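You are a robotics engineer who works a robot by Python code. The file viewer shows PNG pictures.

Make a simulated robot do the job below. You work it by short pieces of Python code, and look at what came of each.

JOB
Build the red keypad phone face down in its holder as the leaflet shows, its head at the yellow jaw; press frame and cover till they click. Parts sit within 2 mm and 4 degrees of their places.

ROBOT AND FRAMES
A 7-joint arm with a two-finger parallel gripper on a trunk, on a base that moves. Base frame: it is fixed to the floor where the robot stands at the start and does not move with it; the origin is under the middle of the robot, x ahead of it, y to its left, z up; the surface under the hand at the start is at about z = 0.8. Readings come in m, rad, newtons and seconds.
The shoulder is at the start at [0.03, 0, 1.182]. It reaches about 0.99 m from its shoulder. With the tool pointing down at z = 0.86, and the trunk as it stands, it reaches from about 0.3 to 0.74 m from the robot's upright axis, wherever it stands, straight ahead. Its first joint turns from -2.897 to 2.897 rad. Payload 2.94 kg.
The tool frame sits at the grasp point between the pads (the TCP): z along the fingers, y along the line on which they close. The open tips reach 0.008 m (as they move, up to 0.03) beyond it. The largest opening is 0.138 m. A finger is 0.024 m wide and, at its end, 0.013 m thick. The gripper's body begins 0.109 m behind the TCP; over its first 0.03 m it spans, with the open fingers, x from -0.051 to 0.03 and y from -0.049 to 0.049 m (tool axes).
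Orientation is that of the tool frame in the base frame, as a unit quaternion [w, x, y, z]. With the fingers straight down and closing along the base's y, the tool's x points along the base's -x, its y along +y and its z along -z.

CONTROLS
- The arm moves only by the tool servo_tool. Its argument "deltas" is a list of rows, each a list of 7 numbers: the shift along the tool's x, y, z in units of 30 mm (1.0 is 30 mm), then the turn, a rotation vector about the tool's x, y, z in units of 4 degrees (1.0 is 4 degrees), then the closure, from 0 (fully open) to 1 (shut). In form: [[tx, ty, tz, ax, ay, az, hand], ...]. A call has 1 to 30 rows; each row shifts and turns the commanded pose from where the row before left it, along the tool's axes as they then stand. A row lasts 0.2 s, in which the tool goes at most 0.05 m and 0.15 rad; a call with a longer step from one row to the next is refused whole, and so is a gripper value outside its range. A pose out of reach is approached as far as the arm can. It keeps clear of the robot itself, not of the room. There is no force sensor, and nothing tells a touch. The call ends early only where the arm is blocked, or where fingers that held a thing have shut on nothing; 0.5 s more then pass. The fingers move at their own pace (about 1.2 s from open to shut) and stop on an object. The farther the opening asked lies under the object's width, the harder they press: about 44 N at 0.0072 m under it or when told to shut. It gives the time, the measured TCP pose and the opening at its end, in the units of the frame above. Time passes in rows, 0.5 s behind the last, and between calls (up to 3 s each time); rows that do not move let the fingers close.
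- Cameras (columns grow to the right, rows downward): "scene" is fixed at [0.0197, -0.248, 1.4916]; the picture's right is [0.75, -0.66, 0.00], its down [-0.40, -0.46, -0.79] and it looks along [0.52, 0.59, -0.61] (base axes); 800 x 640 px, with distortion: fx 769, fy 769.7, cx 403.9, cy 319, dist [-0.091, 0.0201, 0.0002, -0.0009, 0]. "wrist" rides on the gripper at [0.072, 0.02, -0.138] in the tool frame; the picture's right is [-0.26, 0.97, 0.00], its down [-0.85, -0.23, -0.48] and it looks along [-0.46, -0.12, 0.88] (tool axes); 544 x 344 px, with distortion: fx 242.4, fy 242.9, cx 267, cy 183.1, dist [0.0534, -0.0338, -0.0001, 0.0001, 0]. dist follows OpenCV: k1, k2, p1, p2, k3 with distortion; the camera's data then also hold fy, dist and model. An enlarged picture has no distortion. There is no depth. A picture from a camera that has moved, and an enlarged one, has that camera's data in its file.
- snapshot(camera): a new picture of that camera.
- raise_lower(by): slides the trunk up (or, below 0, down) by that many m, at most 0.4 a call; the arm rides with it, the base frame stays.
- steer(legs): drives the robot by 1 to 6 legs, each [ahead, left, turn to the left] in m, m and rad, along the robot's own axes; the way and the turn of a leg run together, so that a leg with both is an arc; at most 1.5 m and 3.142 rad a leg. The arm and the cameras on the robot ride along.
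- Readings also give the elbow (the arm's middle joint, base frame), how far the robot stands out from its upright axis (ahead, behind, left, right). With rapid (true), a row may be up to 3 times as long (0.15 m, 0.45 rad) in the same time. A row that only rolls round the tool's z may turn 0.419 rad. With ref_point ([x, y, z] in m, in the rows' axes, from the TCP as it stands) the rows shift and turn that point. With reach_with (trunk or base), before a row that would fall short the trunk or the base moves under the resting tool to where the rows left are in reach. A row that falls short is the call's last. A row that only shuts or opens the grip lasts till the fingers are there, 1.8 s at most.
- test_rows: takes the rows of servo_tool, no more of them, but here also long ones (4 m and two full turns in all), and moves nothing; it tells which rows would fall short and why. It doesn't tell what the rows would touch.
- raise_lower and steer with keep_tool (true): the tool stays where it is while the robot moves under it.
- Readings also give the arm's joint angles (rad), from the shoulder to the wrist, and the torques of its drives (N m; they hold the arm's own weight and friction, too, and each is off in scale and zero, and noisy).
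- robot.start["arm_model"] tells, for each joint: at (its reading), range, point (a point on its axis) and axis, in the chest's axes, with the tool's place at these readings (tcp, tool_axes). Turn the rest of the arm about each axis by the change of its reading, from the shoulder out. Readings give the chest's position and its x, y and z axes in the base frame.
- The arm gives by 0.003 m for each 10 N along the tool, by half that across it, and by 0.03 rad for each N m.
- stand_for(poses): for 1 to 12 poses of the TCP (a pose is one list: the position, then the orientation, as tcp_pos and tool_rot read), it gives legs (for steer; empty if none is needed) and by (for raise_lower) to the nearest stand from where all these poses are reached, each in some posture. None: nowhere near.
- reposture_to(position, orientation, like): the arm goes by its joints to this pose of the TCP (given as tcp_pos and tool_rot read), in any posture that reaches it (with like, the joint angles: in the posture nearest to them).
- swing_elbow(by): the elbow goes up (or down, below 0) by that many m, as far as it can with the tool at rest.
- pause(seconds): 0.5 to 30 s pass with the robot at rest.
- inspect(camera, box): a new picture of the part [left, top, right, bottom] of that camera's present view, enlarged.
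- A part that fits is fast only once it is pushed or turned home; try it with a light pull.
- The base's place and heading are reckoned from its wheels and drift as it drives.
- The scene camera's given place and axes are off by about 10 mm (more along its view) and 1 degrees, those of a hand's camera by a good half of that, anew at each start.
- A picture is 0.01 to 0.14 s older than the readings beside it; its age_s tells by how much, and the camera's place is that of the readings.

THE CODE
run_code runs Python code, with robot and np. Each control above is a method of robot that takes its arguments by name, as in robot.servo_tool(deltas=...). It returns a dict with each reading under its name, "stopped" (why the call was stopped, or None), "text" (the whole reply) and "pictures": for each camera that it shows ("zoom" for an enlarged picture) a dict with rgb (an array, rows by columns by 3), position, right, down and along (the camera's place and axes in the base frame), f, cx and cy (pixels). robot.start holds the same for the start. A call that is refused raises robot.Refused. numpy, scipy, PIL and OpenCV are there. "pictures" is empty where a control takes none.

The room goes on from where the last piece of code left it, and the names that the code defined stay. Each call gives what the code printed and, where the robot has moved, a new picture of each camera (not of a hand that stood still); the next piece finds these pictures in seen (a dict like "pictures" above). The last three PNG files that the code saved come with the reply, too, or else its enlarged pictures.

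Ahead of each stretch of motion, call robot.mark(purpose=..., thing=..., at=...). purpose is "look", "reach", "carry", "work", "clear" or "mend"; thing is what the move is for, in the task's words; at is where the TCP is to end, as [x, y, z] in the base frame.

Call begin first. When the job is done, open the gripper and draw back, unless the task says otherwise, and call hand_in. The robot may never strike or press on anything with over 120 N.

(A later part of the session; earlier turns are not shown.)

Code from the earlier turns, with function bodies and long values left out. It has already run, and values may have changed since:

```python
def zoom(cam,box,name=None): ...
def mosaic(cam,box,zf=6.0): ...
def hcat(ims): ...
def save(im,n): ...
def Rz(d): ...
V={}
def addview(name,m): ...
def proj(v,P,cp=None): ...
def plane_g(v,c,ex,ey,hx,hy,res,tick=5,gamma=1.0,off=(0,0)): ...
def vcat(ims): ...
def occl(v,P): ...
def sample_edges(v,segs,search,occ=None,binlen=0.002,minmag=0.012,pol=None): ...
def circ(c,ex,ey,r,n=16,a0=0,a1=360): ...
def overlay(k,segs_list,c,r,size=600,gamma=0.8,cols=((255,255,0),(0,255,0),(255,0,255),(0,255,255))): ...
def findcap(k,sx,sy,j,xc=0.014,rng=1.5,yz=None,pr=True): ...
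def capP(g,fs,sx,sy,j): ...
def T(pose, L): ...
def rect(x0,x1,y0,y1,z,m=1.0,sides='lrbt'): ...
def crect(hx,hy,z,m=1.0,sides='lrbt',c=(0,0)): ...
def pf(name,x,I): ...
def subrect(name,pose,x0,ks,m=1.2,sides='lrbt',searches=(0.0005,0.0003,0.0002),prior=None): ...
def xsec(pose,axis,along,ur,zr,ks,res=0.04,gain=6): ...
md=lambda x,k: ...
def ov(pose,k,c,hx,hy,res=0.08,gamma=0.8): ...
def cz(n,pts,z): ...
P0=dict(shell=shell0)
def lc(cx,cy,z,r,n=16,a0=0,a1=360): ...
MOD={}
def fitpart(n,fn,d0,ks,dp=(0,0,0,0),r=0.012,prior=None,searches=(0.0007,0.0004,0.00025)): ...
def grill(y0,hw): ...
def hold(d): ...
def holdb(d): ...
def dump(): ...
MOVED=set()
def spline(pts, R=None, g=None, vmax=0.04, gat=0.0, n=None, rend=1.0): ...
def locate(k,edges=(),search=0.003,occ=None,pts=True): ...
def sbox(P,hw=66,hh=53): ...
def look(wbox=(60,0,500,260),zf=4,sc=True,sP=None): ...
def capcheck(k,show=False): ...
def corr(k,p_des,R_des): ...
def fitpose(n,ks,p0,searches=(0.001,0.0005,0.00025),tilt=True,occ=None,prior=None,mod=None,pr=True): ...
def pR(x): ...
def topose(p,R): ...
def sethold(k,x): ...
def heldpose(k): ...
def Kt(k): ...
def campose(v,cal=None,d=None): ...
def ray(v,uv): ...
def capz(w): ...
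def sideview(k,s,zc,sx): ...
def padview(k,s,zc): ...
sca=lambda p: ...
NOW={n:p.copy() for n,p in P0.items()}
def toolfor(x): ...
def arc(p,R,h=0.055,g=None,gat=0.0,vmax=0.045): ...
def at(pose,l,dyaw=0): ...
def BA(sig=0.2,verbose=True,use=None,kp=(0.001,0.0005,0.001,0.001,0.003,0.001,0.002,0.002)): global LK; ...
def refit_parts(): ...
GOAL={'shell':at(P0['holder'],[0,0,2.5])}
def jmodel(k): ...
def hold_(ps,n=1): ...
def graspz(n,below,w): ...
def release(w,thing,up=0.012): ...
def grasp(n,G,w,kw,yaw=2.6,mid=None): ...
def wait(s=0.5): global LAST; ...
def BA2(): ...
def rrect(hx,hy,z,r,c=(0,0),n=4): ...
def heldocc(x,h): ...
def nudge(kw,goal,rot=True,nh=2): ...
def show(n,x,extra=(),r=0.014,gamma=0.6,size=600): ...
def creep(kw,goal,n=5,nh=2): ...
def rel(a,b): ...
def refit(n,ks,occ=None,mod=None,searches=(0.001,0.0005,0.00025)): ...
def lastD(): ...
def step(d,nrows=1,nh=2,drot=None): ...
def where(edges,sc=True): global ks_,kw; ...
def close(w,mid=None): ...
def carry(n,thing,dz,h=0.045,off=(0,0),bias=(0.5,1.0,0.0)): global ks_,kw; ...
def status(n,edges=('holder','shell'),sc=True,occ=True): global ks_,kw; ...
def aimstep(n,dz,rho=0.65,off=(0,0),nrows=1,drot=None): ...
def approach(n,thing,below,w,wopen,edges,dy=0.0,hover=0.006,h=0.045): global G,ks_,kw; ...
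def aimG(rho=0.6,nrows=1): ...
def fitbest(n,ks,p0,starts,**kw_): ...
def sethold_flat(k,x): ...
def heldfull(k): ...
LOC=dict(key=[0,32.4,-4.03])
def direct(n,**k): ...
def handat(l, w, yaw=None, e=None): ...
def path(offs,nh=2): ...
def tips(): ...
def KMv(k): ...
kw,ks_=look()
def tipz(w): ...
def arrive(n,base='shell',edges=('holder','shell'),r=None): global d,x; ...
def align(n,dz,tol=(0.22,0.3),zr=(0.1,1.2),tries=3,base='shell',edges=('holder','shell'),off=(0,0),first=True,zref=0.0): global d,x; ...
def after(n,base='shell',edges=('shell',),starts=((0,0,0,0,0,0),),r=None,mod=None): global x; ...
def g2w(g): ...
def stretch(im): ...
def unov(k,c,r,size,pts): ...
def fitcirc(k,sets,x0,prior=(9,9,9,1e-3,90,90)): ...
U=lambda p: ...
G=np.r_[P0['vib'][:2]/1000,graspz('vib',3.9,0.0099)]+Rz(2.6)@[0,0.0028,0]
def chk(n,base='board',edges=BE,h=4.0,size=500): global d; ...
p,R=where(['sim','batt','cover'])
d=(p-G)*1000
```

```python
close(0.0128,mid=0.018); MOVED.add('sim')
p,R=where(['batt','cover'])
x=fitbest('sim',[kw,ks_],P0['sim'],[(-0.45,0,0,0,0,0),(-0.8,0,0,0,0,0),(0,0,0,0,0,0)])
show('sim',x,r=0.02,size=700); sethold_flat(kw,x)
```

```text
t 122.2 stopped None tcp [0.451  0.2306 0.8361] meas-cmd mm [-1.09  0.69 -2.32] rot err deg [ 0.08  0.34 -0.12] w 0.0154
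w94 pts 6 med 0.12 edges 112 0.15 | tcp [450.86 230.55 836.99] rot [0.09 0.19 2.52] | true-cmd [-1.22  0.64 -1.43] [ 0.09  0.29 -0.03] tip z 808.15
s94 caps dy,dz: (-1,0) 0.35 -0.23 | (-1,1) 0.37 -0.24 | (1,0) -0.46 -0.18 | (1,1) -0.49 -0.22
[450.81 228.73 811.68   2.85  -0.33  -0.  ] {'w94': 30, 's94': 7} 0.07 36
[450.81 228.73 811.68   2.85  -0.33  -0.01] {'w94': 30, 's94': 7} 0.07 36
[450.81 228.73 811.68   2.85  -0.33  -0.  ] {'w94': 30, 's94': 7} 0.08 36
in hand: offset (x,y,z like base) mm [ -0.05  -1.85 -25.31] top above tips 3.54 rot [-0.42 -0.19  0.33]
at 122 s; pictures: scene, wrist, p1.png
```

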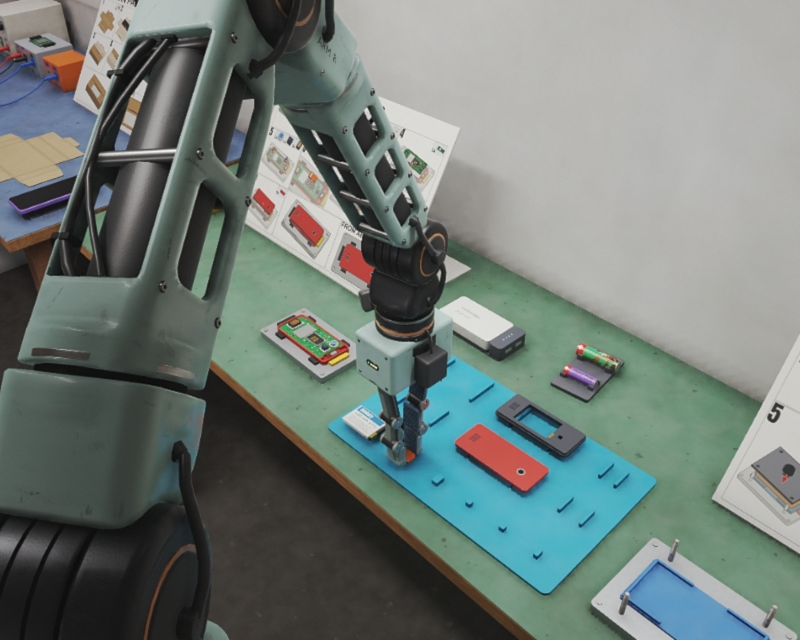

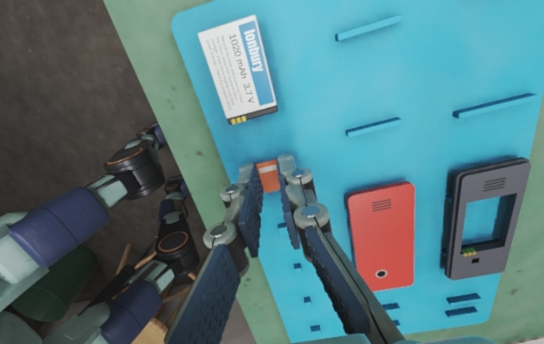

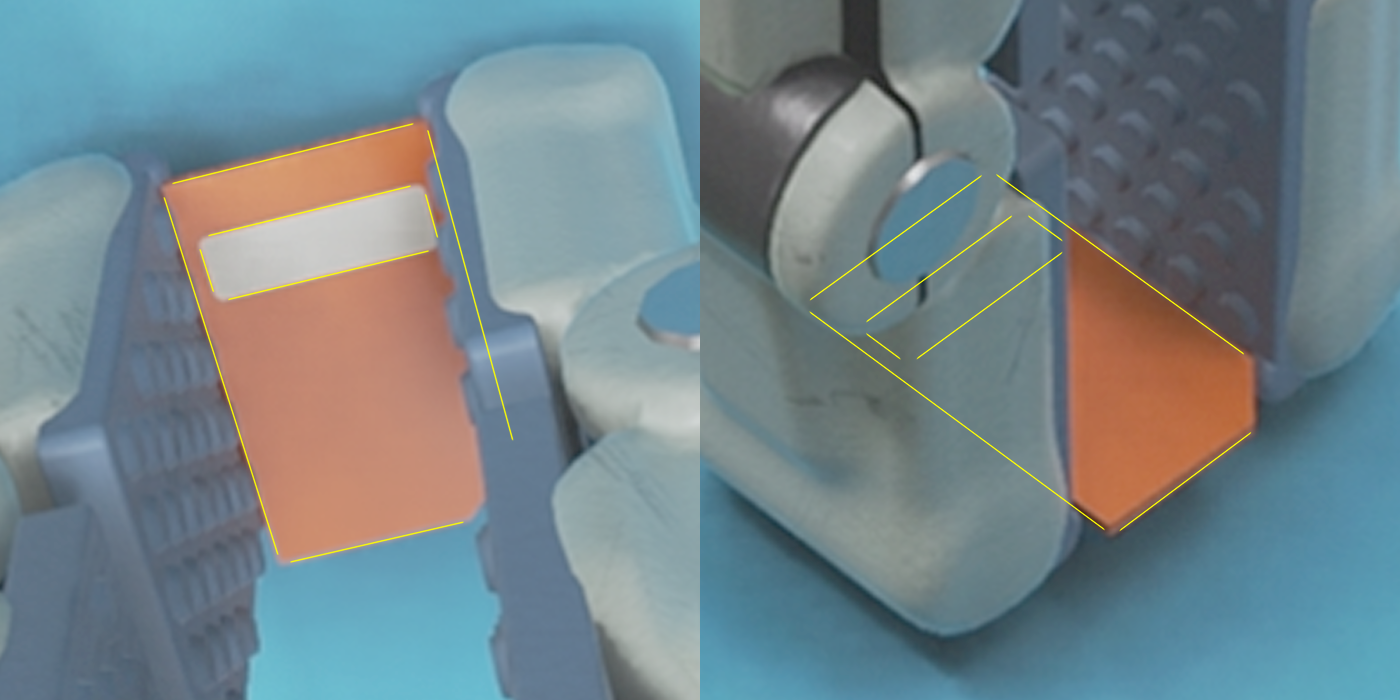

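```python
Ms=np.array(MOD['sim']); print(Ms.round(2).reshape(len(Ms),6))
from scipy.ndimage import map_coordinates
def prof(k,pose,A,B,n,rng=1.2,lin=True):
    # mean colour profile across the segment A-B (local mm) along direction n
    s=np.linspace(-rng,rng,121); t=np.linspace(0,1,40); P=np.array(A,float)+t[:,None,None]*(np.array(B,float)-A)+s[None,:,None]*np.array(n,float)
    u=proj(V[k],T(pose,P)); im=V[k]['rgb']; c=np.stack([map_coordinates(im[...,j].astype(float),[u[...,1],u[...,0]],order=1) for j in range(3)],-1)/255
    return s,((c**2.2) if lin else c).mean(0)
def cross(k,pose,A,B,n,rng=1.2,lin=True):
    s,c=prof(k,pose,A,B,n,rng,lin); a,b=c[:12].mean(0),c[-12:].mean(0); f=(c-a)@(b-a)/((b-a)@(b-a)); i=np.argmax(f>0.5); return round(float(np.interp(0.5,f[i-1:i+1],s[i-1:i+1])),2)
for k in ('w91','w92','w93'):
  for lin in (True,False):
    print(k,lin,'+y',12.5+cross(k,P0['sim'],(-5,12.5,-0.77),(5,12.5,-0.77),(0,1,0),lin=lin),'-y',12.5+cross(k,P0['sim'],(-5,-12.5,0),(2,-12.5,0),(0,-1,0),lin=lin),
      '+x',7.5+cross(k,P0['sim'],(7.5,-5,-0.77),(7.5,10,-0.77),(1,0,0),lin=lin),'-x',7.5+cross(k,P0['sim'],(-7.5,-10,0),(-7.5,3,0),(-1,0,0),lin=lin))
ks_b=[k for k in ('w68','w90','s67','s90','s86') if k in V]
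save(hcat([overlay(k,[],T(NOW['board'],[0,-13,0]),0.02,600,gamma=0.6) for k in ('w60','w90')]),'p1.png')
```

```text
[[ -7.59 -11.89   0.    -7.59  11.89   0.  ]
 [ -6.89  12.59   0.     6.89  12.59   0.  ]
 [  7.59  -8.     0.     7.59  12.     0.  ]
 [ -7.   -12.59   0.     3.5  -12.59   0.  ]
 [ -6.53   5.63   0.05  -6.53   8.33   0.05]
 [  6.53   5.63   0.05   6.53   8.33   0.05]
 [ -5.83   4.93   0.05   5.83   4.93   0.05]
 [ -5.83   9.03   0.05   5.83   9.03   0.05]]
w91 True +y 12.26 -y 12.56 +x 7.42 -x 7.55
w91 False +y 12.36 -y 12.62 +x 7.49 -x 7.62
w92 True +y 12.27 -y 12.56 +x 7.43 -x 7.54
w92 False +y 12.38 -y 12.62 +x 7.5 -x 7.61
w93 True +y 12.26 -y 12.55 +x 7.43 -x 7.54
w93 False +y 12.36 -y 12.61 +x 7.5 -x 7.6
at 122 s; pictures: p1.png
```

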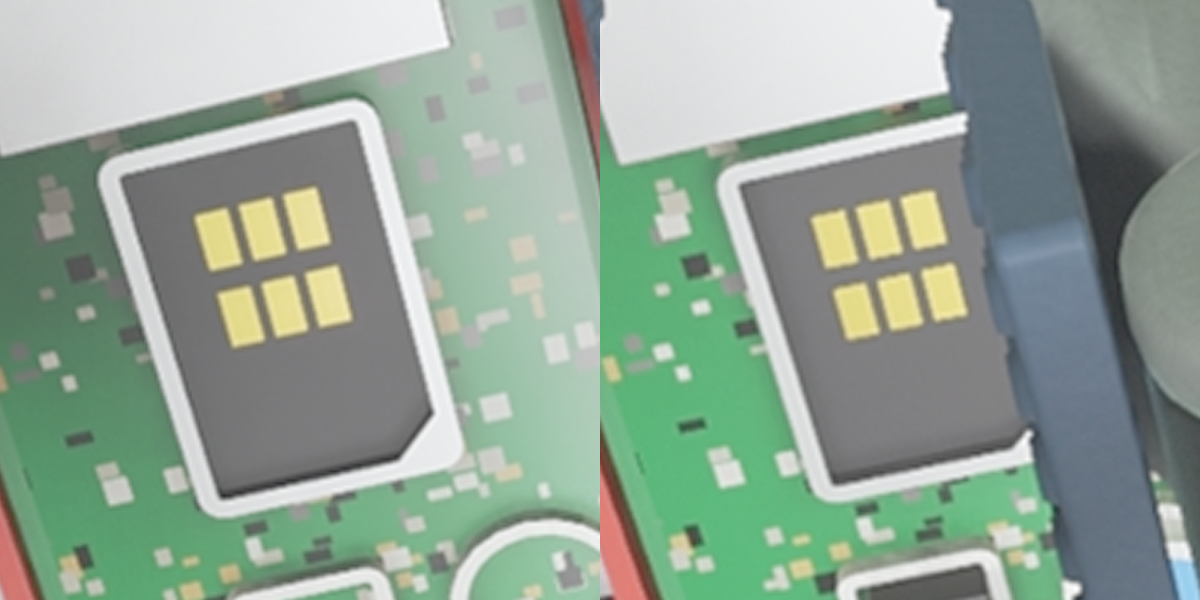

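```python
x=fitpose('sim',[kw],np.r_[450.81,228.8,811.82,2.7],(0.0005,0.0003,0.0002),prior=[3,3,0.05,1,0.3,0.3]); sethold_flat(kw,x)
GOAL['sim']=at(NOW['board'],LOC['sim'])
carry('sim','SIM card',5.9,h=0.03,bias=(-0.3,-0.5,-0.9))
d=chk('sim',h=0.8,size=700)
```

```text
sim [450.84 228.8  811.82   2.86  -0.18   0.02] sd [0.05 0.03 0.05 0.26 0.16 0.3 ] {'w94': 30} med 0.07 inl 0.97
in hand: offset (x,y,z like base) mm [ -0.02  -1.78 -25.17] top above tips 3.68 rot [-0.27 -0.17  0.34]
t 124.8 stopped None tcp [0.5024 0.4801 0.8467] meas-cmd mm [ 0.58 -1.09 -3.85] rot err deg [-0.08  0.08  0.22] w 0.0154
tau [-0.65, -25.45, -2.4, -7.97, -0.06, -0.07, -0.15]
w95 pts 14 med 0.18 edges 51 0.23 | tcp [501.01 479.76 848.16] rot [0.02 0.07 0.92] | true-cmd [-0.81 -1.43 -2.39] [0.02 0.07 0.17] tip z 819.31
s95 caps dy,dz: (-1,0) 0.44 -0.29 | (-1,1) 0.48 -0.30 | (1,0) -0.40 -0.17 | (1,1) -0.34 -0.23
w95 pts 14 med 0.18 edges 51 0.23 | tcp [501.01 479.76 848.16] rot [0.02 0.07 0.92] | true-cmd [-0.81 -1.43 -2.39] [0.02 0.07 0.17] tip z 819.32
s95 caps dy,dz: (-1,0) 0.43 -0.29 | (-1,1) 0.47 -0.30 | (1,0) -0.40 -0.17 | (1,1) -0.33 -0.21
>>> off goal [-0.53 -0.92  4.41  0.17] tilt [0.02 0.07]
shell now [500.89 486.33 818.97   1.13] moved [-0.04 -0.02  0.    0.04]
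board now [501.25 491.88 817.78   1.13] moved [-0.03 -0.01 -0.    0.04]
sim [501.11 478.   822.95   2.69  -0.4   -3.08] sd [0.05 0.02 0.04 0.26 0.19 0.54] {'w95': 30, 's95': 10} med 0.13 inl 0.85
>>> direct off goal [-0.41 -0.89  4.37  1.56]
tips in shell [-0.04 -6.56  0.35]
=== bottom off [-0.53 -0.9   4.41  0.13]
at 125 s; pictures: scene, wrist, p1.png
```

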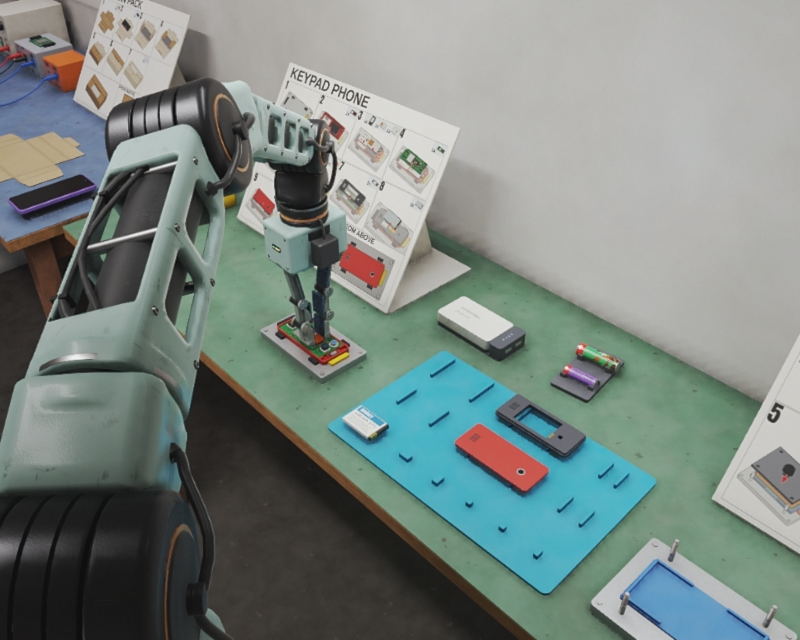

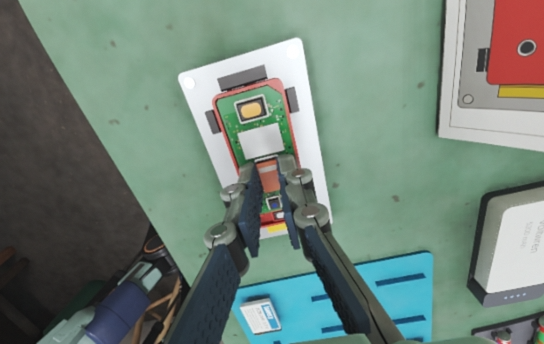

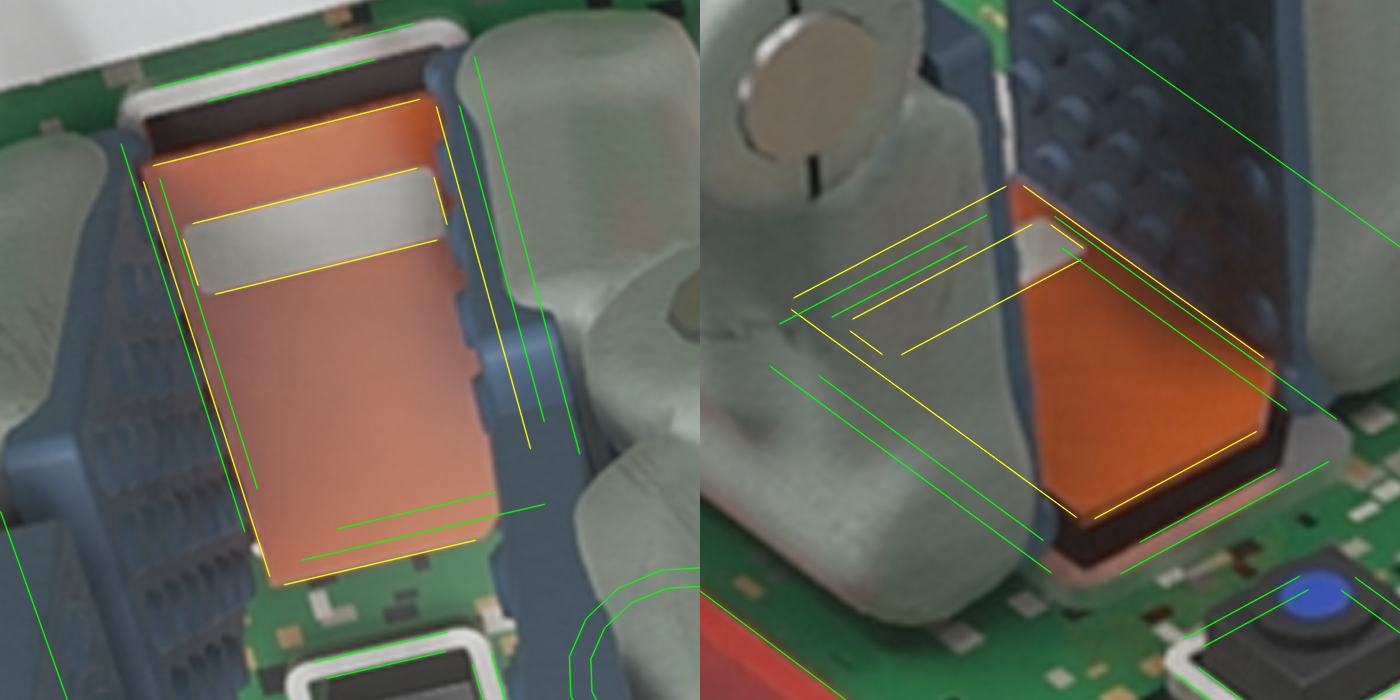

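```python
step([0.45,0.7,0.45],1,nh=2,drot=[0,0,-0.1]); d=chk('sim',h=0.8)
```

```text
step [0.45 0.7  0.45] [ 0.   0.  -0.1]
t 125.4 stopped None tcp [0.5016 0.4813 0.849 ] meas-cmd mm [-0.67 -0.59 -2.  ] rot err deg [-0.    0.    0.32] w 0.0154
tau [-0.2, -25.18, -2.58, -7.92, -0.15, -0.11, -0.13]
w96 pts 14 med 0.16 edges 51 0.28 | tcp [500.82 481.49 849.25] rot [ 0.11 -0.01  0.95] | true-cmd [-1.44 -0.4  -1.74] [ 0.11 -0.01  0.3 ] tip z 820.41
s96 caps dy,dz: (-1,0) 0.19 -0.33 | (-1,1) 0.21 -0.33 | (1,0) -0.65 -0.31 | (1,1) -0.62 -0.35
>>> off goal [-0.66  0.86  5.5   0.16] tilt [ 0.11 -0.01]
shell now [500.85 486.33 818.97   1.08] moved [-0.04 -0.    0.   -0.06]
board now [501.21 491.92 817.78   1.08] moved [-0.04  0.04  0.   -0.05]
sim [500.75 479.6  823.71   0.8   -0.68   0.37] sd [0.05 0.03 0.04 0.29 0.22 0.52] {'w96': 31, 's96': 9} med 0.1 inl 0.88
>>> direct off goal [-0.69  0.68  5.13 -0.28]
tips in shell [-0.11 -4.78  1.44]
=== bottom off [-0.6   0.83  5.5   0.21]
at 125 s; pictures: scene, wrist, p1.png
```

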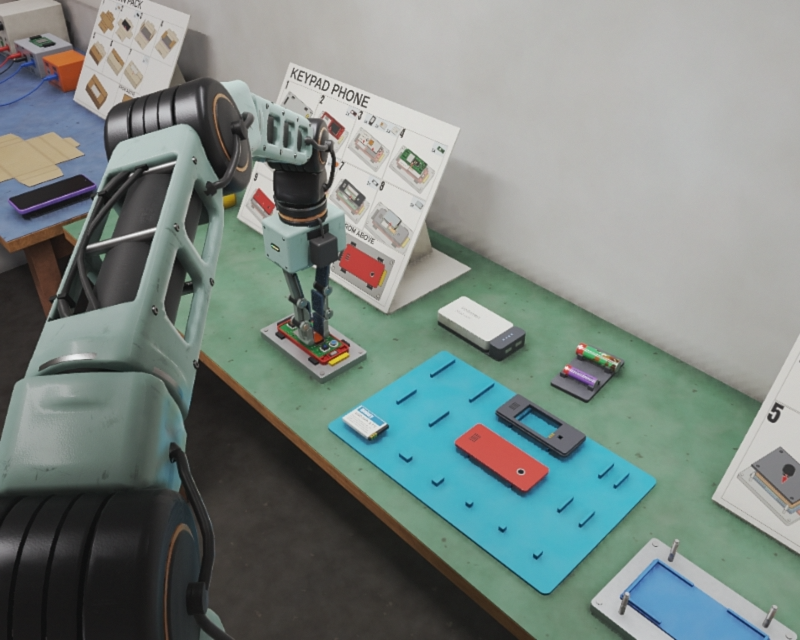

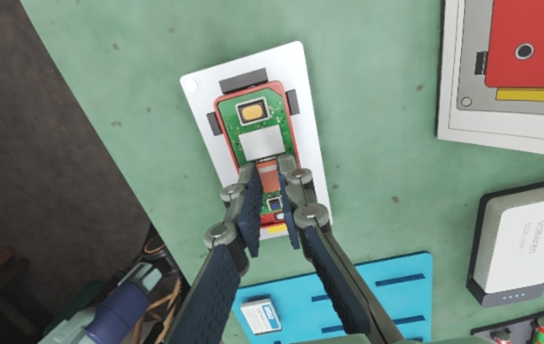

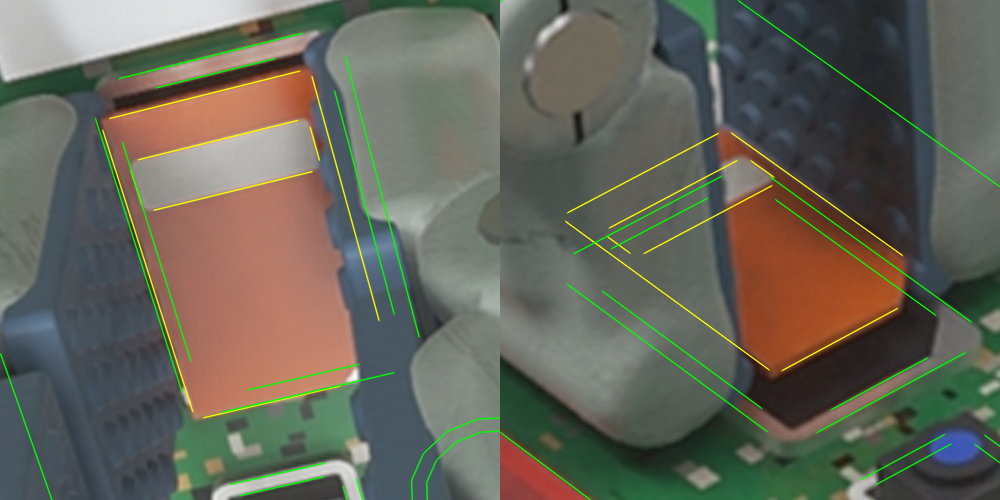

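```python
SS=np.concatenate([Ms[4:],[[(-6.5,-12.54,-0.77),(3.3,-12.54,-0.77)]]])
simmod=lambda k: Ms if k[0]=='w' else SS
def dsim():
    x=fitpose('sim',[kw,ks_],heldfull(kw),(0.0005,0.0003,0.0002),mod=simmod,prior=[3,3,3,0.2,0.5,0.5]); print('### sim off',rel(x,GOAL['sim'])); return x
dsim()
step([0.5,-0.9,-0.65],1,nh=3); d=chk('sim',h=0.8); x=dsim()
```

```text
sim [500.84 479.87 824.26   1.15  -0.34   0.03] sd [0.04 0.02 0.03 0.16 0.2  0.36] {'w96': 30, 's96': 10} med 0.17 inl 0.93
### sim off [-0.6   0.95  5.69  0.07]
step [ 0.5  -0.9  -0.65] [0. 0. 0.]
t 126.3 stopped None tcp [0.5006 0.4795 0.8486] meas-cmd mm [-2.17 -1.49 -1.75] rot err deg [-0.    0.    0.32] w 0.0154
tau [-0.26, -25.56, -2.6, -7.85, -0.16, -0.04, -0.1]
w97 pts 14 med 0.15 edges 51 0.2 | tcp [501.99 480.41 848.71] rot [ 0.1  -0.01  0.94] | true-cmd [-0.78 -0.59 -1.64] [ 0.1  -0.01  0.29] tip z 819.86
s97 caps dy,dz: (-1,0) 0.38 -0.16 | (-1,1) 0.41 -0.16 | (1,0) -0.45 -0.08 | (1,1) -0.36 -0.15
>>> off goal [ 0.55 -0.27  4.96  0.2 ] tilt [ 0.1  -0.01]
shell now [500.89 486.34 818.97   1.14] moved [0.04 0.01 0.   0.06]
board now [501.24 491.95 817.78   1.13] moved [0.04 0.02 0.   0.05]
sim [502.11 478.65 823.43   2.81  -0.45  -3.41] sd [0.05 0.02 0.04 0.27 0.2  0.56] {'w97': 30, 's97': 9} med 0.11 inl 0.85
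>>> direct off goal [ 0.6  -0.32  4.85  1.68]
tips in shell [ 0.99 -5.9   0.89]
=== bottom off [ 0.5  -0.3   4.96  0.15]
sim [502.03 478.76 823.65   1.22  -0.15  -0.08] sd [0.04 0.02 0.03 0.16 0.17 0.35] {'w97': 30, 's97': 10} med 0.09 inl 0.97
### sim off [ 0.52 -0.21  5.08  0.09]
at 126 s; pictures: scene, wrist, p1.png
```

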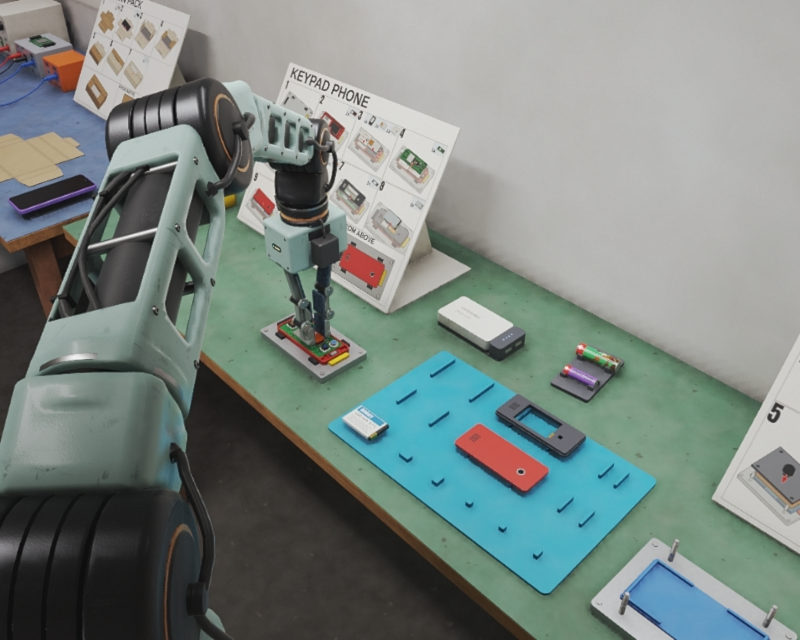

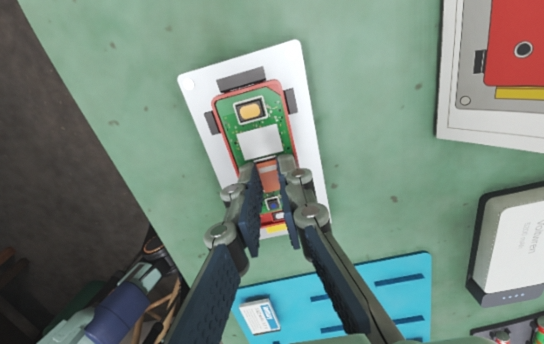

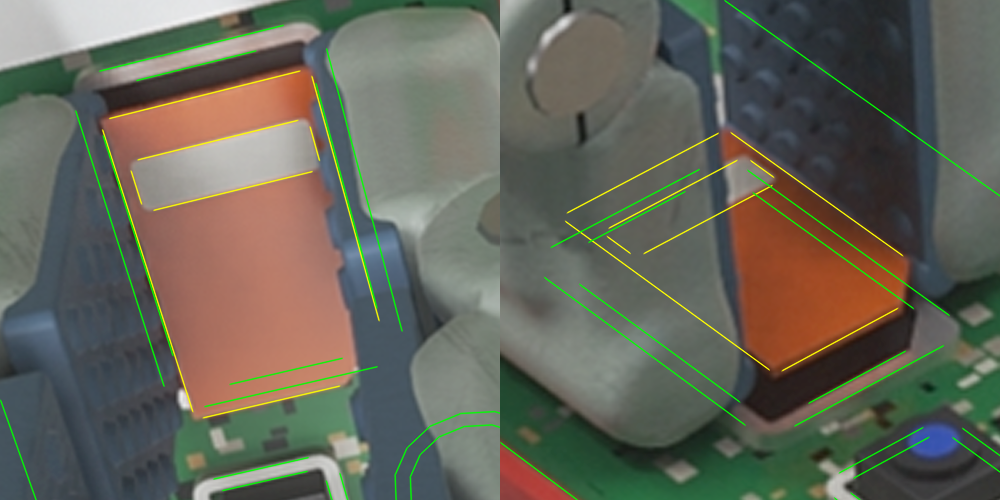

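```python
step([0,0,0],1,nh=2,drot=[0.25,0.65,0]); d=chk('sim',h=0.8); x=dsim()
```

```text
step [0. 0. 0.] [0.25 0.65 0.  ]
t 127.0 stopped None tcp [0.5006 0.4797 0.8486] meas-cmd mm [-2.17 -1.29 -1.75] rot err deg [-0.17  0.08  0.32] w 0.0154
tau [-0.1, -25.65, -2.53, -7.66, -0.14, -0.06, -0.11]
w98 pts 14 med 0.12 edges 51 0.26 | tcp [502.06 480.55 848.76] rot [0.09 0.69 0.95] | true-cmd [-0.7  -0.44 -1.58] [-0.17  0.04  0.3 ] tip z 819.92
s98 caps dy,dz: (-1,0) 0.57 -0.11 | (-1,1) 0.61 -0.08 | (1,0) -0.26 0.04 | (1,1) -0.18 -0.07
>>> off goal [ 0.27 -0.16  5.02  0.16] tilt [0.09 0.68]
shell now [500.89 486.33 818.97   1.13] moved [ 0.   -0.01  0.   -0.  ]
board now [501.25 491.94 817.78   1.13] moved [ 0.   -0.01  0.   -0.  ]
sim [501.8  478.93 823.79   0.8   -0.04   1.57] sd [0.05 0.02 0.03 0.24 0.17 0.44] {'w98': 31, 's98': 10} med 0.1 inl 0.95
>>> direct off goal [ 0.29 -0.03  5.21 -0.33]
tips in shell [ 0.71 -5.75  0.95]
=== bottom off [ 0.26 -0.15  5.02  0.16]
sim [501.83 478.87 823.67   1.28  -0.09   0.56] sd [0.04 0.02 0.03 0.15 0.17 0.35] {'w98': 30, 's98': 10} med 0.12 inl 0.95
### sim off [ 0.32 -0.09  5.09  0.15]
at 127 s; pictures: scene, wrist, p1.png
```

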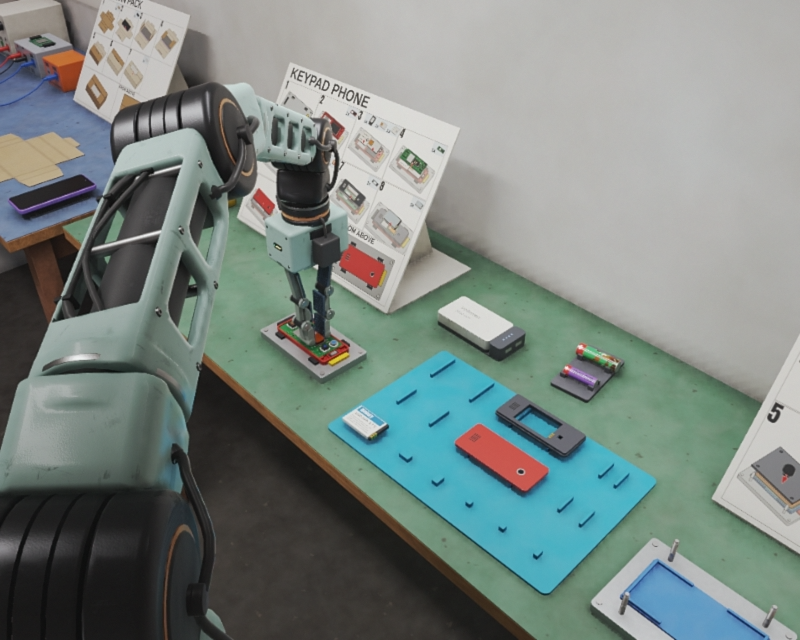

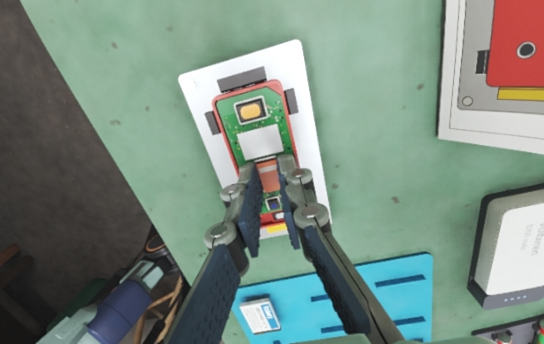

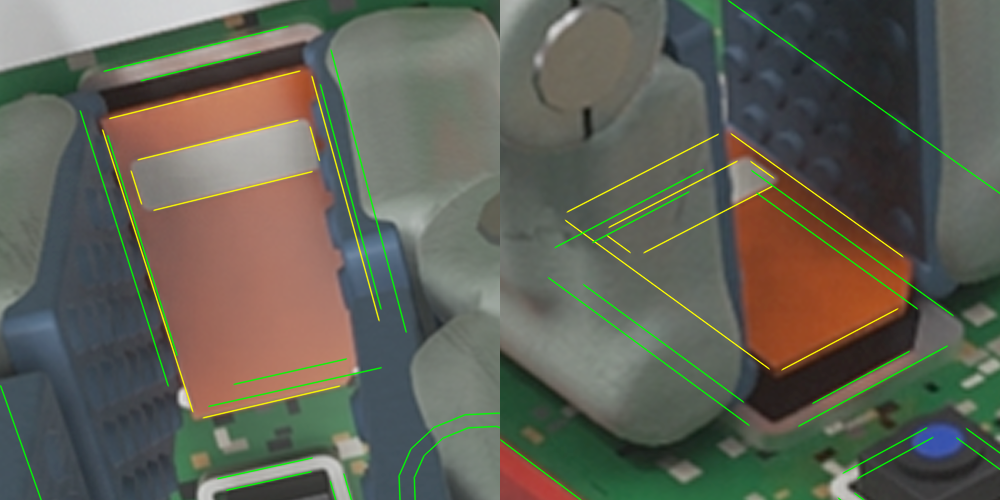

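```python
release(0.018,'SIM card')
after('sim',base='board',edges=('shell','board'),starts=((0,0,0,0,0,0),(0.3,0,0,0,0,0),(-0.3,0,0,0,0,0),(0.4,0,0.85,0,0,-6.3)),mod=lambda k: Ms if k[0]=='w' else Ms[4:])
```

```text
t 127.6 stopped None tcp [0.5007 0.4797 0.8485] meas-cmd mm [-2.07 -1.29 -1.85] rot err deg [-0.17  0.08  0.32] w 0.0177
w99 pts 14 med 0.13 edges 52 0.25 | tcp [502.07 480.51 848.67] rot [0.09 0.69 0.95] | true-cmd [-0.7  -0.48 -1.67] [-0.17  0.04  0.3 ] tip z 819.62
s99 caps dy,dz: (-1,0) 0.01 -0.16 | (-1,1) 0.03 -0.11 | (1,0) -0.03 -0.07 | (1,1) -0.11 -0.06
shell now [500.89 486.33 818.97   1.14] moved [0. 0. 0. 0.]
board now [501.25 491.95 817.78   1.14] moved [0.   0.01 0.   0.01]
[501.12 479.21 819.31   1.25   0.24  -1.33] {'w99': 52, 's99': 2} 0.11 50
[501.81 478.87 818.57   0.92  -0.21  -0.59] {'w99': 52, 's99': 4} 0.09 55
[501.12 479.21 819.31   1.25   0.24  -1.33] {'w99': 52, 's99': 2} 0.11 50
[502.14 479.6  820.58   1.28  -2.29  -0.75] {'w99': 50, 's99': 3} 0.08 52
in board [  0.29 -13.08   0.79  -0.21] off [ 0.29 -0.09 -0.01 -0.21] tilt [-0.21 -0.59]
at 128 s; pictures: scene, wrist, p1.png
```

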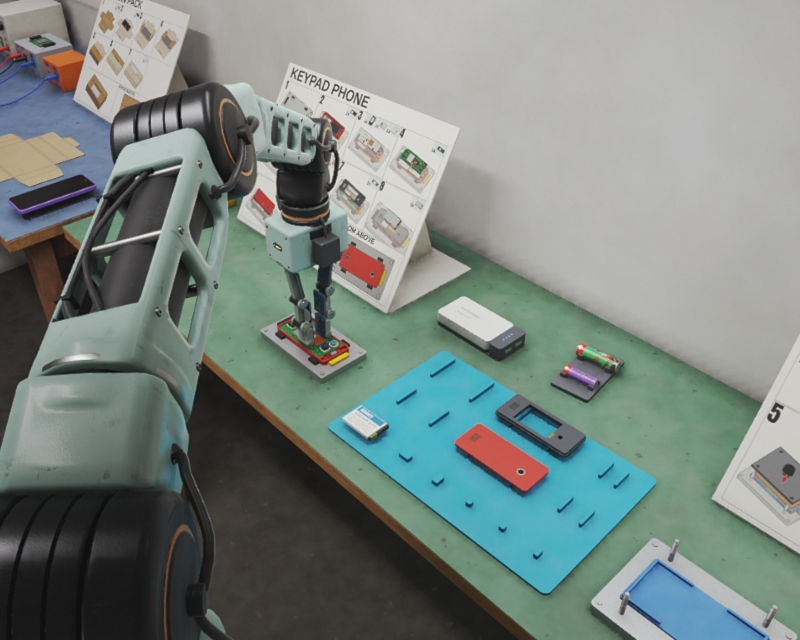

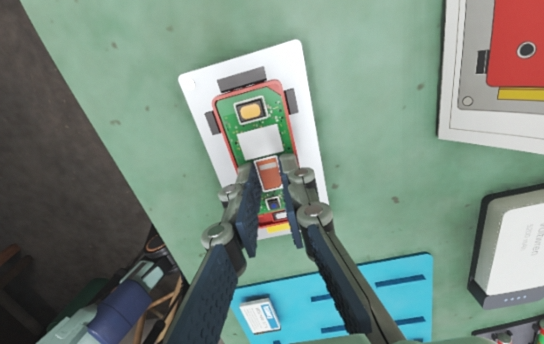

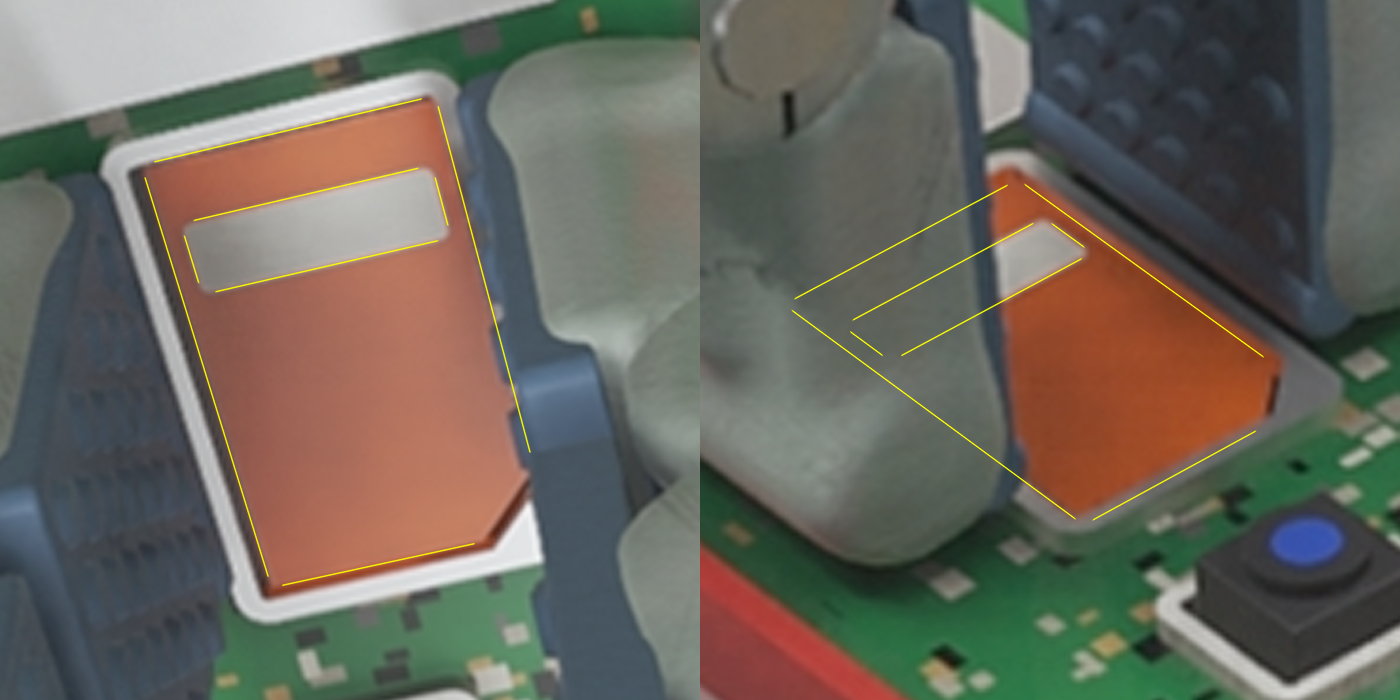

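```python
import os,glob
print([f for f in sorted(glob.glob('*.png')) if 'zoom' not in f][:80], os.getcwd())
a=zoom('scene',[485,380,595,468]); b=zoom('scene',[445,410,560,502])
save(hcat([a['rgb'],b['rgb']]),'p1.png')
print(np.array(MOD['frame']).round(2).reshape(-1,6)); print(np.array(MOD['shell']).round(2).reshape(-1,6)); print(np.array(MOD['holder']).round(2).reshape(-1,6))
save(hcat([overlay('w86',[],P0['frame'][:3]/1000,0.07,800,gamma=0.6),overlay('w91',[],P0['frame'][:3]/1000,0.07,800,gamma=0.6)]),'p2.png')
```

```text
['holder.png', 'l1.png', 'l2.png', 'l3.png', 'leaf.png', 'p1.png', 'p2.png', 'p3.png', 'parts.png'] /workdir/runs/start0
[[-22.84 -49.28   0.   -22.84  49.28   0.  ]
 [ 22.84 -49.28   0.    22.84  49.28   0.  ]
 [-16.84 -55.28   0.    16.84 -55.28   0.  ]
 [-16.84  55.28   0.    16.84  55.28   0.  ]
 [-17.45 -21.89   0.   -17.45  29.93   0.  ]
 [ 17.45 -21.89   0.    17.45  29.93   0.  ]
 [-16.45 -22.89   0.    16.45 -22.89   0.  ]
 [-16.45  30.93   0.    16.45  30.93   0.  ]
 [ -6.88 -36.27   0.    -6.88 -31.66   0.  ]
 [ -1.06 -36.27   0.    -1.06 -31.66   0.  ]
 [ -6.28 -36.87   0.    -1.66 -36.87   0.  ]
 [ -6.28 -31.06   0.    -1.66 -31.06   0.  ]]
[[-22.44 -45.89   0.   -22.44  45.89   0.  ]
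 [ 22.44 -45.89   0.    22.44  45.89   0.  ]
 [-13.44 -54.89   0.    13.44 -54.89   0.  ]
 [-13.44  54.89   0.    13.44  54.89   0.  ]
 [-24.53 -50.02  -0.04 -24.53  50.02  -0.04]
 [ 24.53 -50.02  -0.04  24.53  50.02  -0.04]
 [-17.53 -57.02  -0.04  17.53 -57.02  -0.04]
 [-17.53  57.02  -0.04  17.53  57.02  -0.04]]
[[-31.99 -33.     0.   -31.99 -47.     0.  ]
 [-27.5  -31.96   0.   -31.5  -31.96   0.  ]
 [-27.5  -47.97   0.   -31.5  -47.97   0.  ]
 [-16.   -60.     0.   -16.   -65.5    0.  ]
 [ 31.99 -33.     0.    31.99 -47.     0.  ]
 [ 27.5  -31.96   0.    31.5  -31.96   0.  ]
 [ 27.5  -47.97   0.    31.5  -47.97   0.  ]
 [ 16.   -60.     0.    16.   -65.5    0.  ]
 [-15.   -65.98   0.    15.   -65.98   0.  ]
 [-31.99  33.     0.   -31.99  47.     0.  ]
 [-27.5   31.96   0.   -31.5   31.96   0.  ]
 [-27.5   47.97   0.   -31.5   47.97   0.  ]
 [-16.    60.     0.   -16.    65.5    0.  ]
 [ 31.99  33.     0.    31.99  47.     0.  ]
 [ 27.5   31.96   0.    31.5   31.96   0.  ]
 [ 27.5   47.97   0.    31.5   47.97   0.  ]
 [ 16.    60.     0.    16.    65.5    0.  ]
 [-15.    65.98   0.    15.    65.98   0.  ]]
at 128 s; pictures: p1.png, p2.png
```

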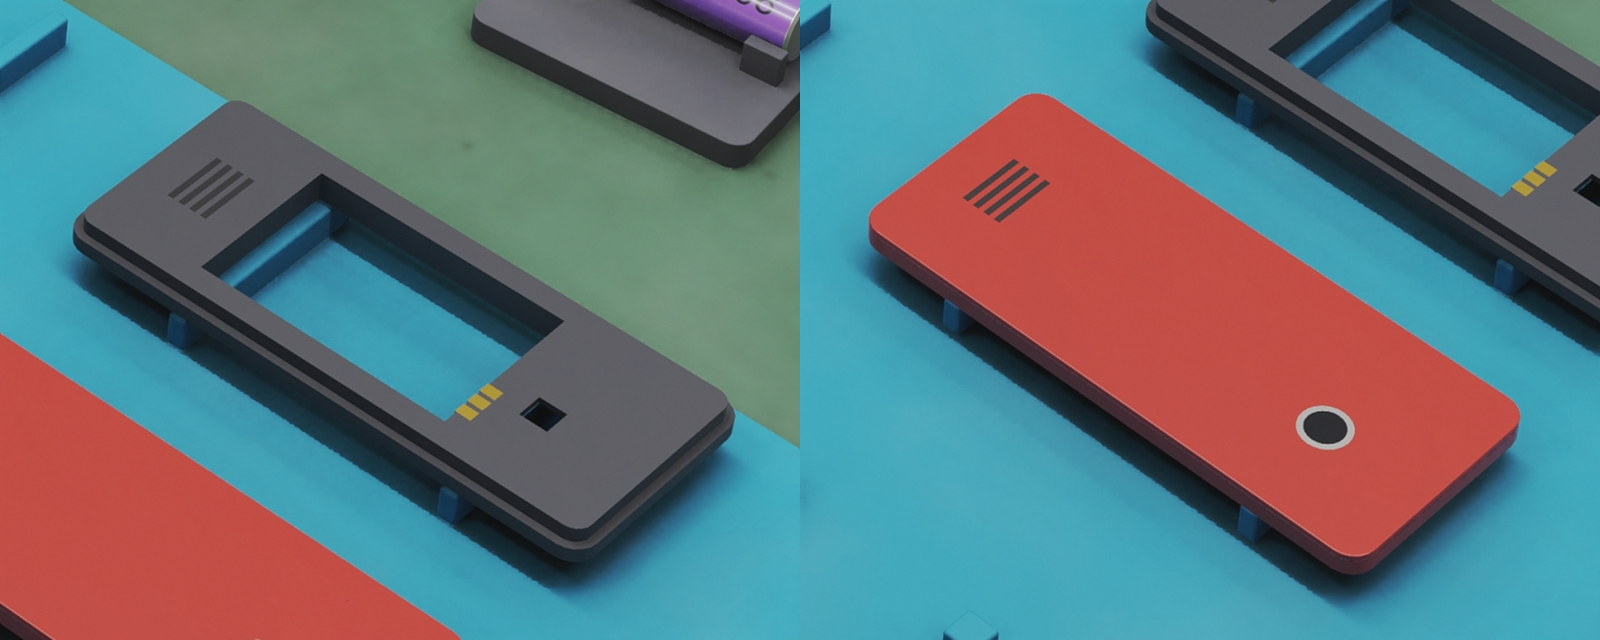

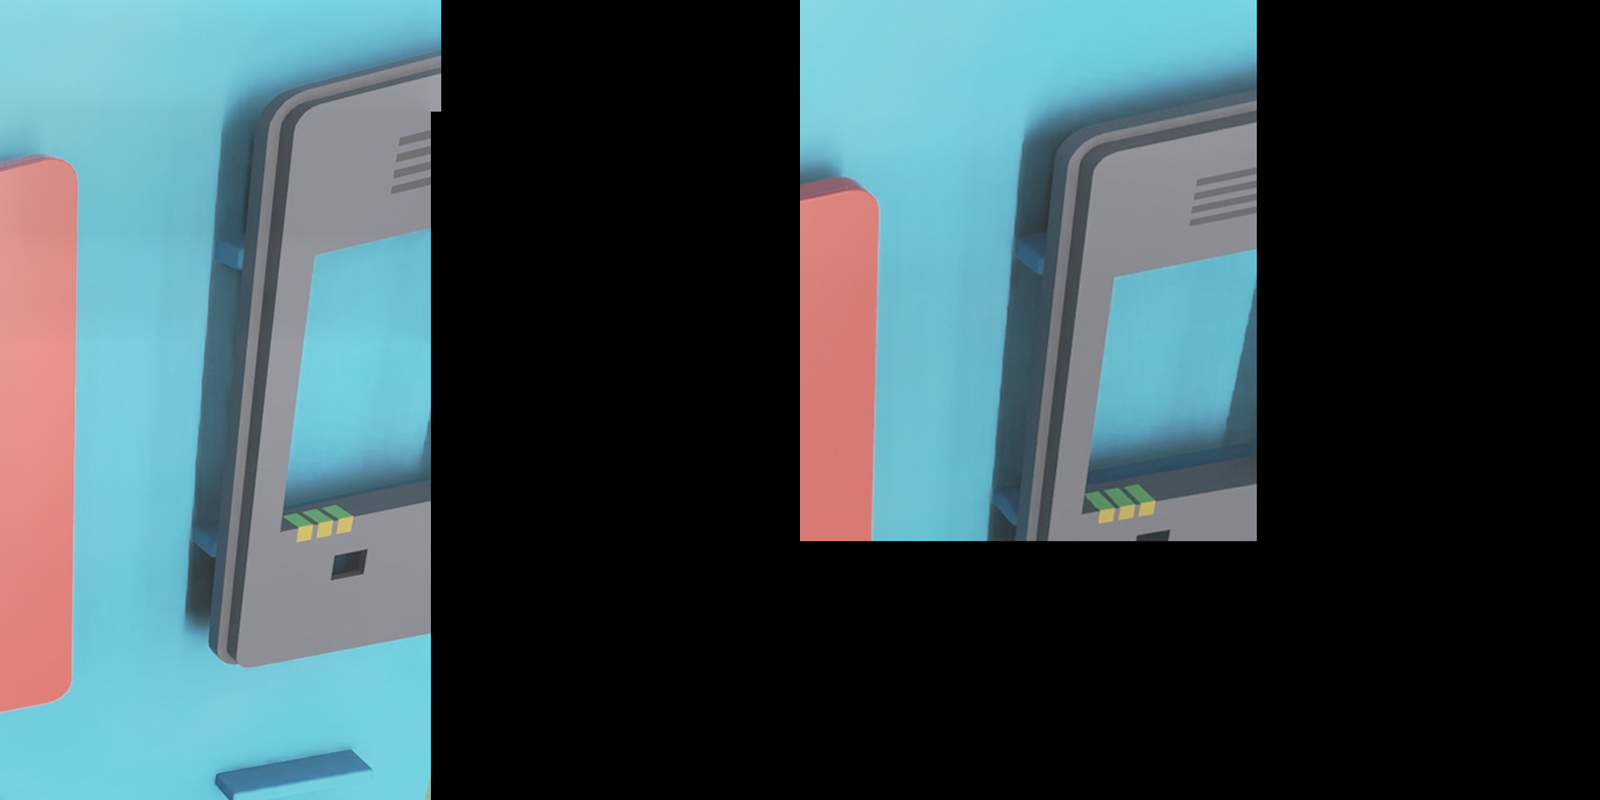

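View /workdir/runs/start0/leaf.png

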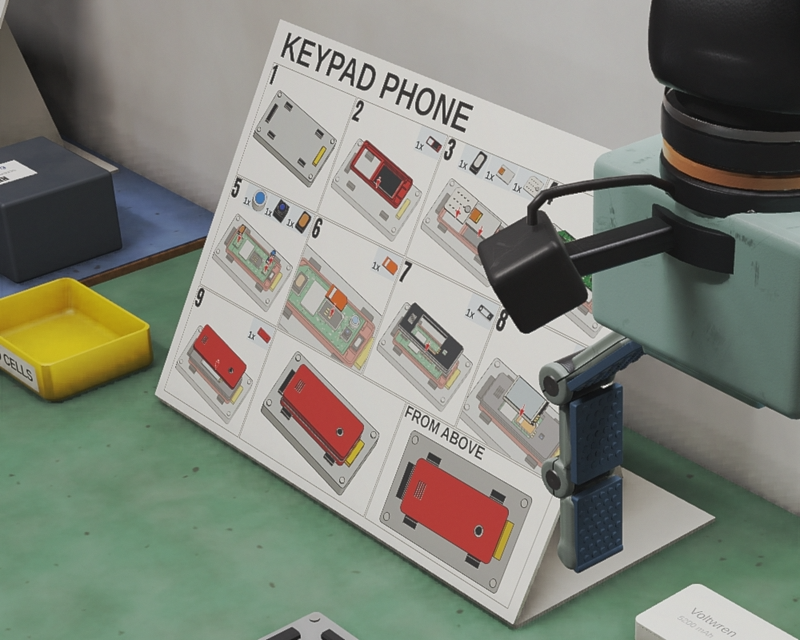

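```python
addview('sF',mosaic('scene',[445,380,595,502]))
pf_=P0['frame']; Rf=Rz(pf_[3])
def side(k,pose,xl,y0,hy=14,z0=-4,hz=6,res=0.03):
    R=Rz(pose[3]); return plane_g(V[k],T(pose,[xl,0,0]),R[:,1],R[:,2],hy/1000,hz/1000,res/1000,gamma=0.5,off=(int(y0),int(z0)))
save(vcat([hcat([side('sF',pf_,-24.5,0,hy=10),side('w86',pf_,-24.5,0,hy=10)]),hcat([side('sF',P0['cover'],-24.5,0,hy=10),side('w86',P0['cover'],-24.5,0,hy=10)])]),'p1.png')
```

```text
at 128 s; pictures: p1.png
```

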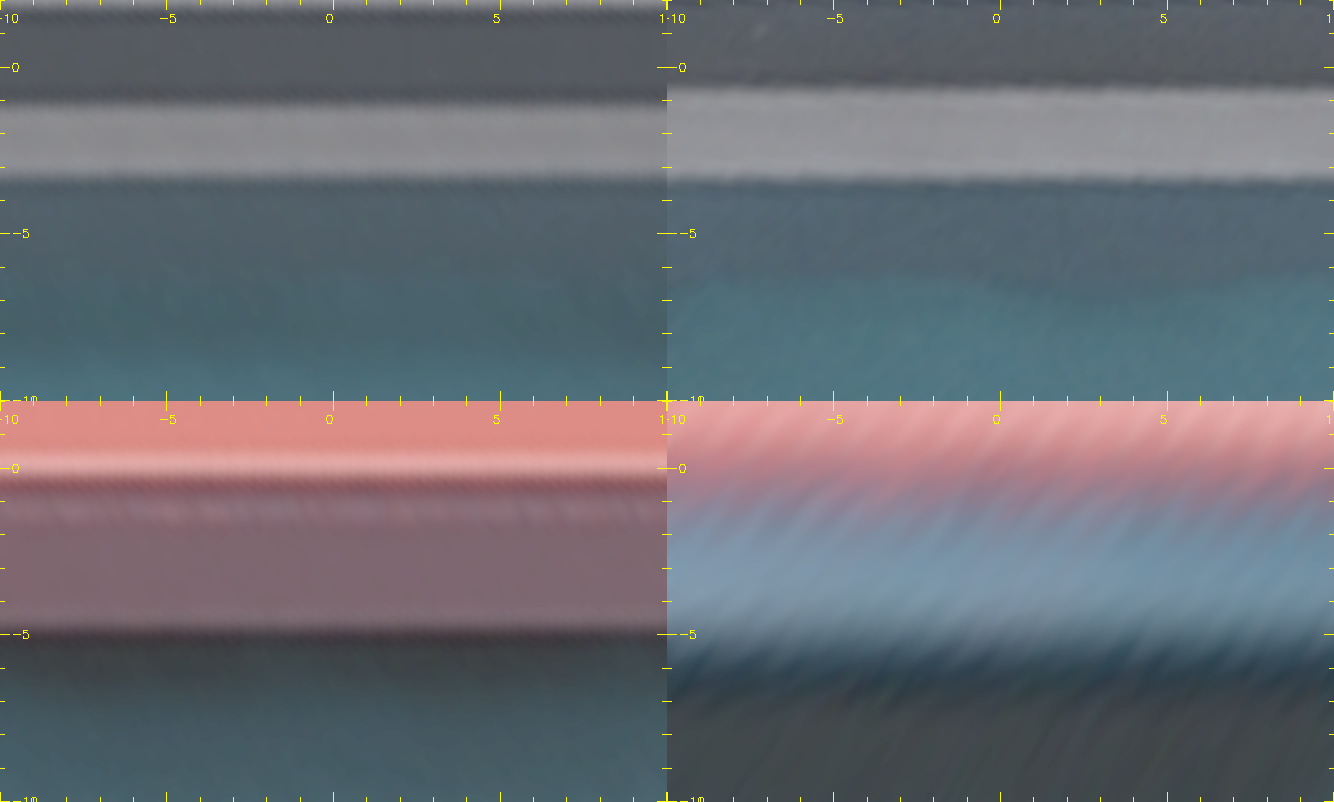

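```python
def st2(im,lo=1,hi=75):
    a=im.astype(float); l,h=np.percentile(a,lo),np.percentile(a,hi); return np.clip((a-l)/(h-l)*230,0,255).astype(np.uint8)
def endv(k,pose,yl,x0=0,hx=28,z0=-4,hz=7,res=0.04):
    R=Rz(pose[3]); return plane_g(V[k],T(pose,[0,yl,0]),R[:,0],R[:,2],hx/1000,hz/1000,res/1000,gamma=0.5,off=(int(x0),int(z0)))
save(vcat([hcat([st2(side('sF',pf_,-24.5,-35,hy=14,res=0.04,hz=7)),st2(side('w86',pf_,-24.5,35,hy=14,res=0.04,hz=7))]),st2(endv('sF',pf_,-57)),st2(endv('w91',pf_,57))]),'p1.png')
save(hcat([st2(overlay('sF',[],T(pf_,[10,28,-3]),0.016,700,gamma=0.5)),st2(overlay('sF',[],T(pf_,[-4,-34,-1]),0.008,700,gamma=0.5))]),'p2.png')
```

```text
at 128 s; pictures: p1.png, p2.png
```

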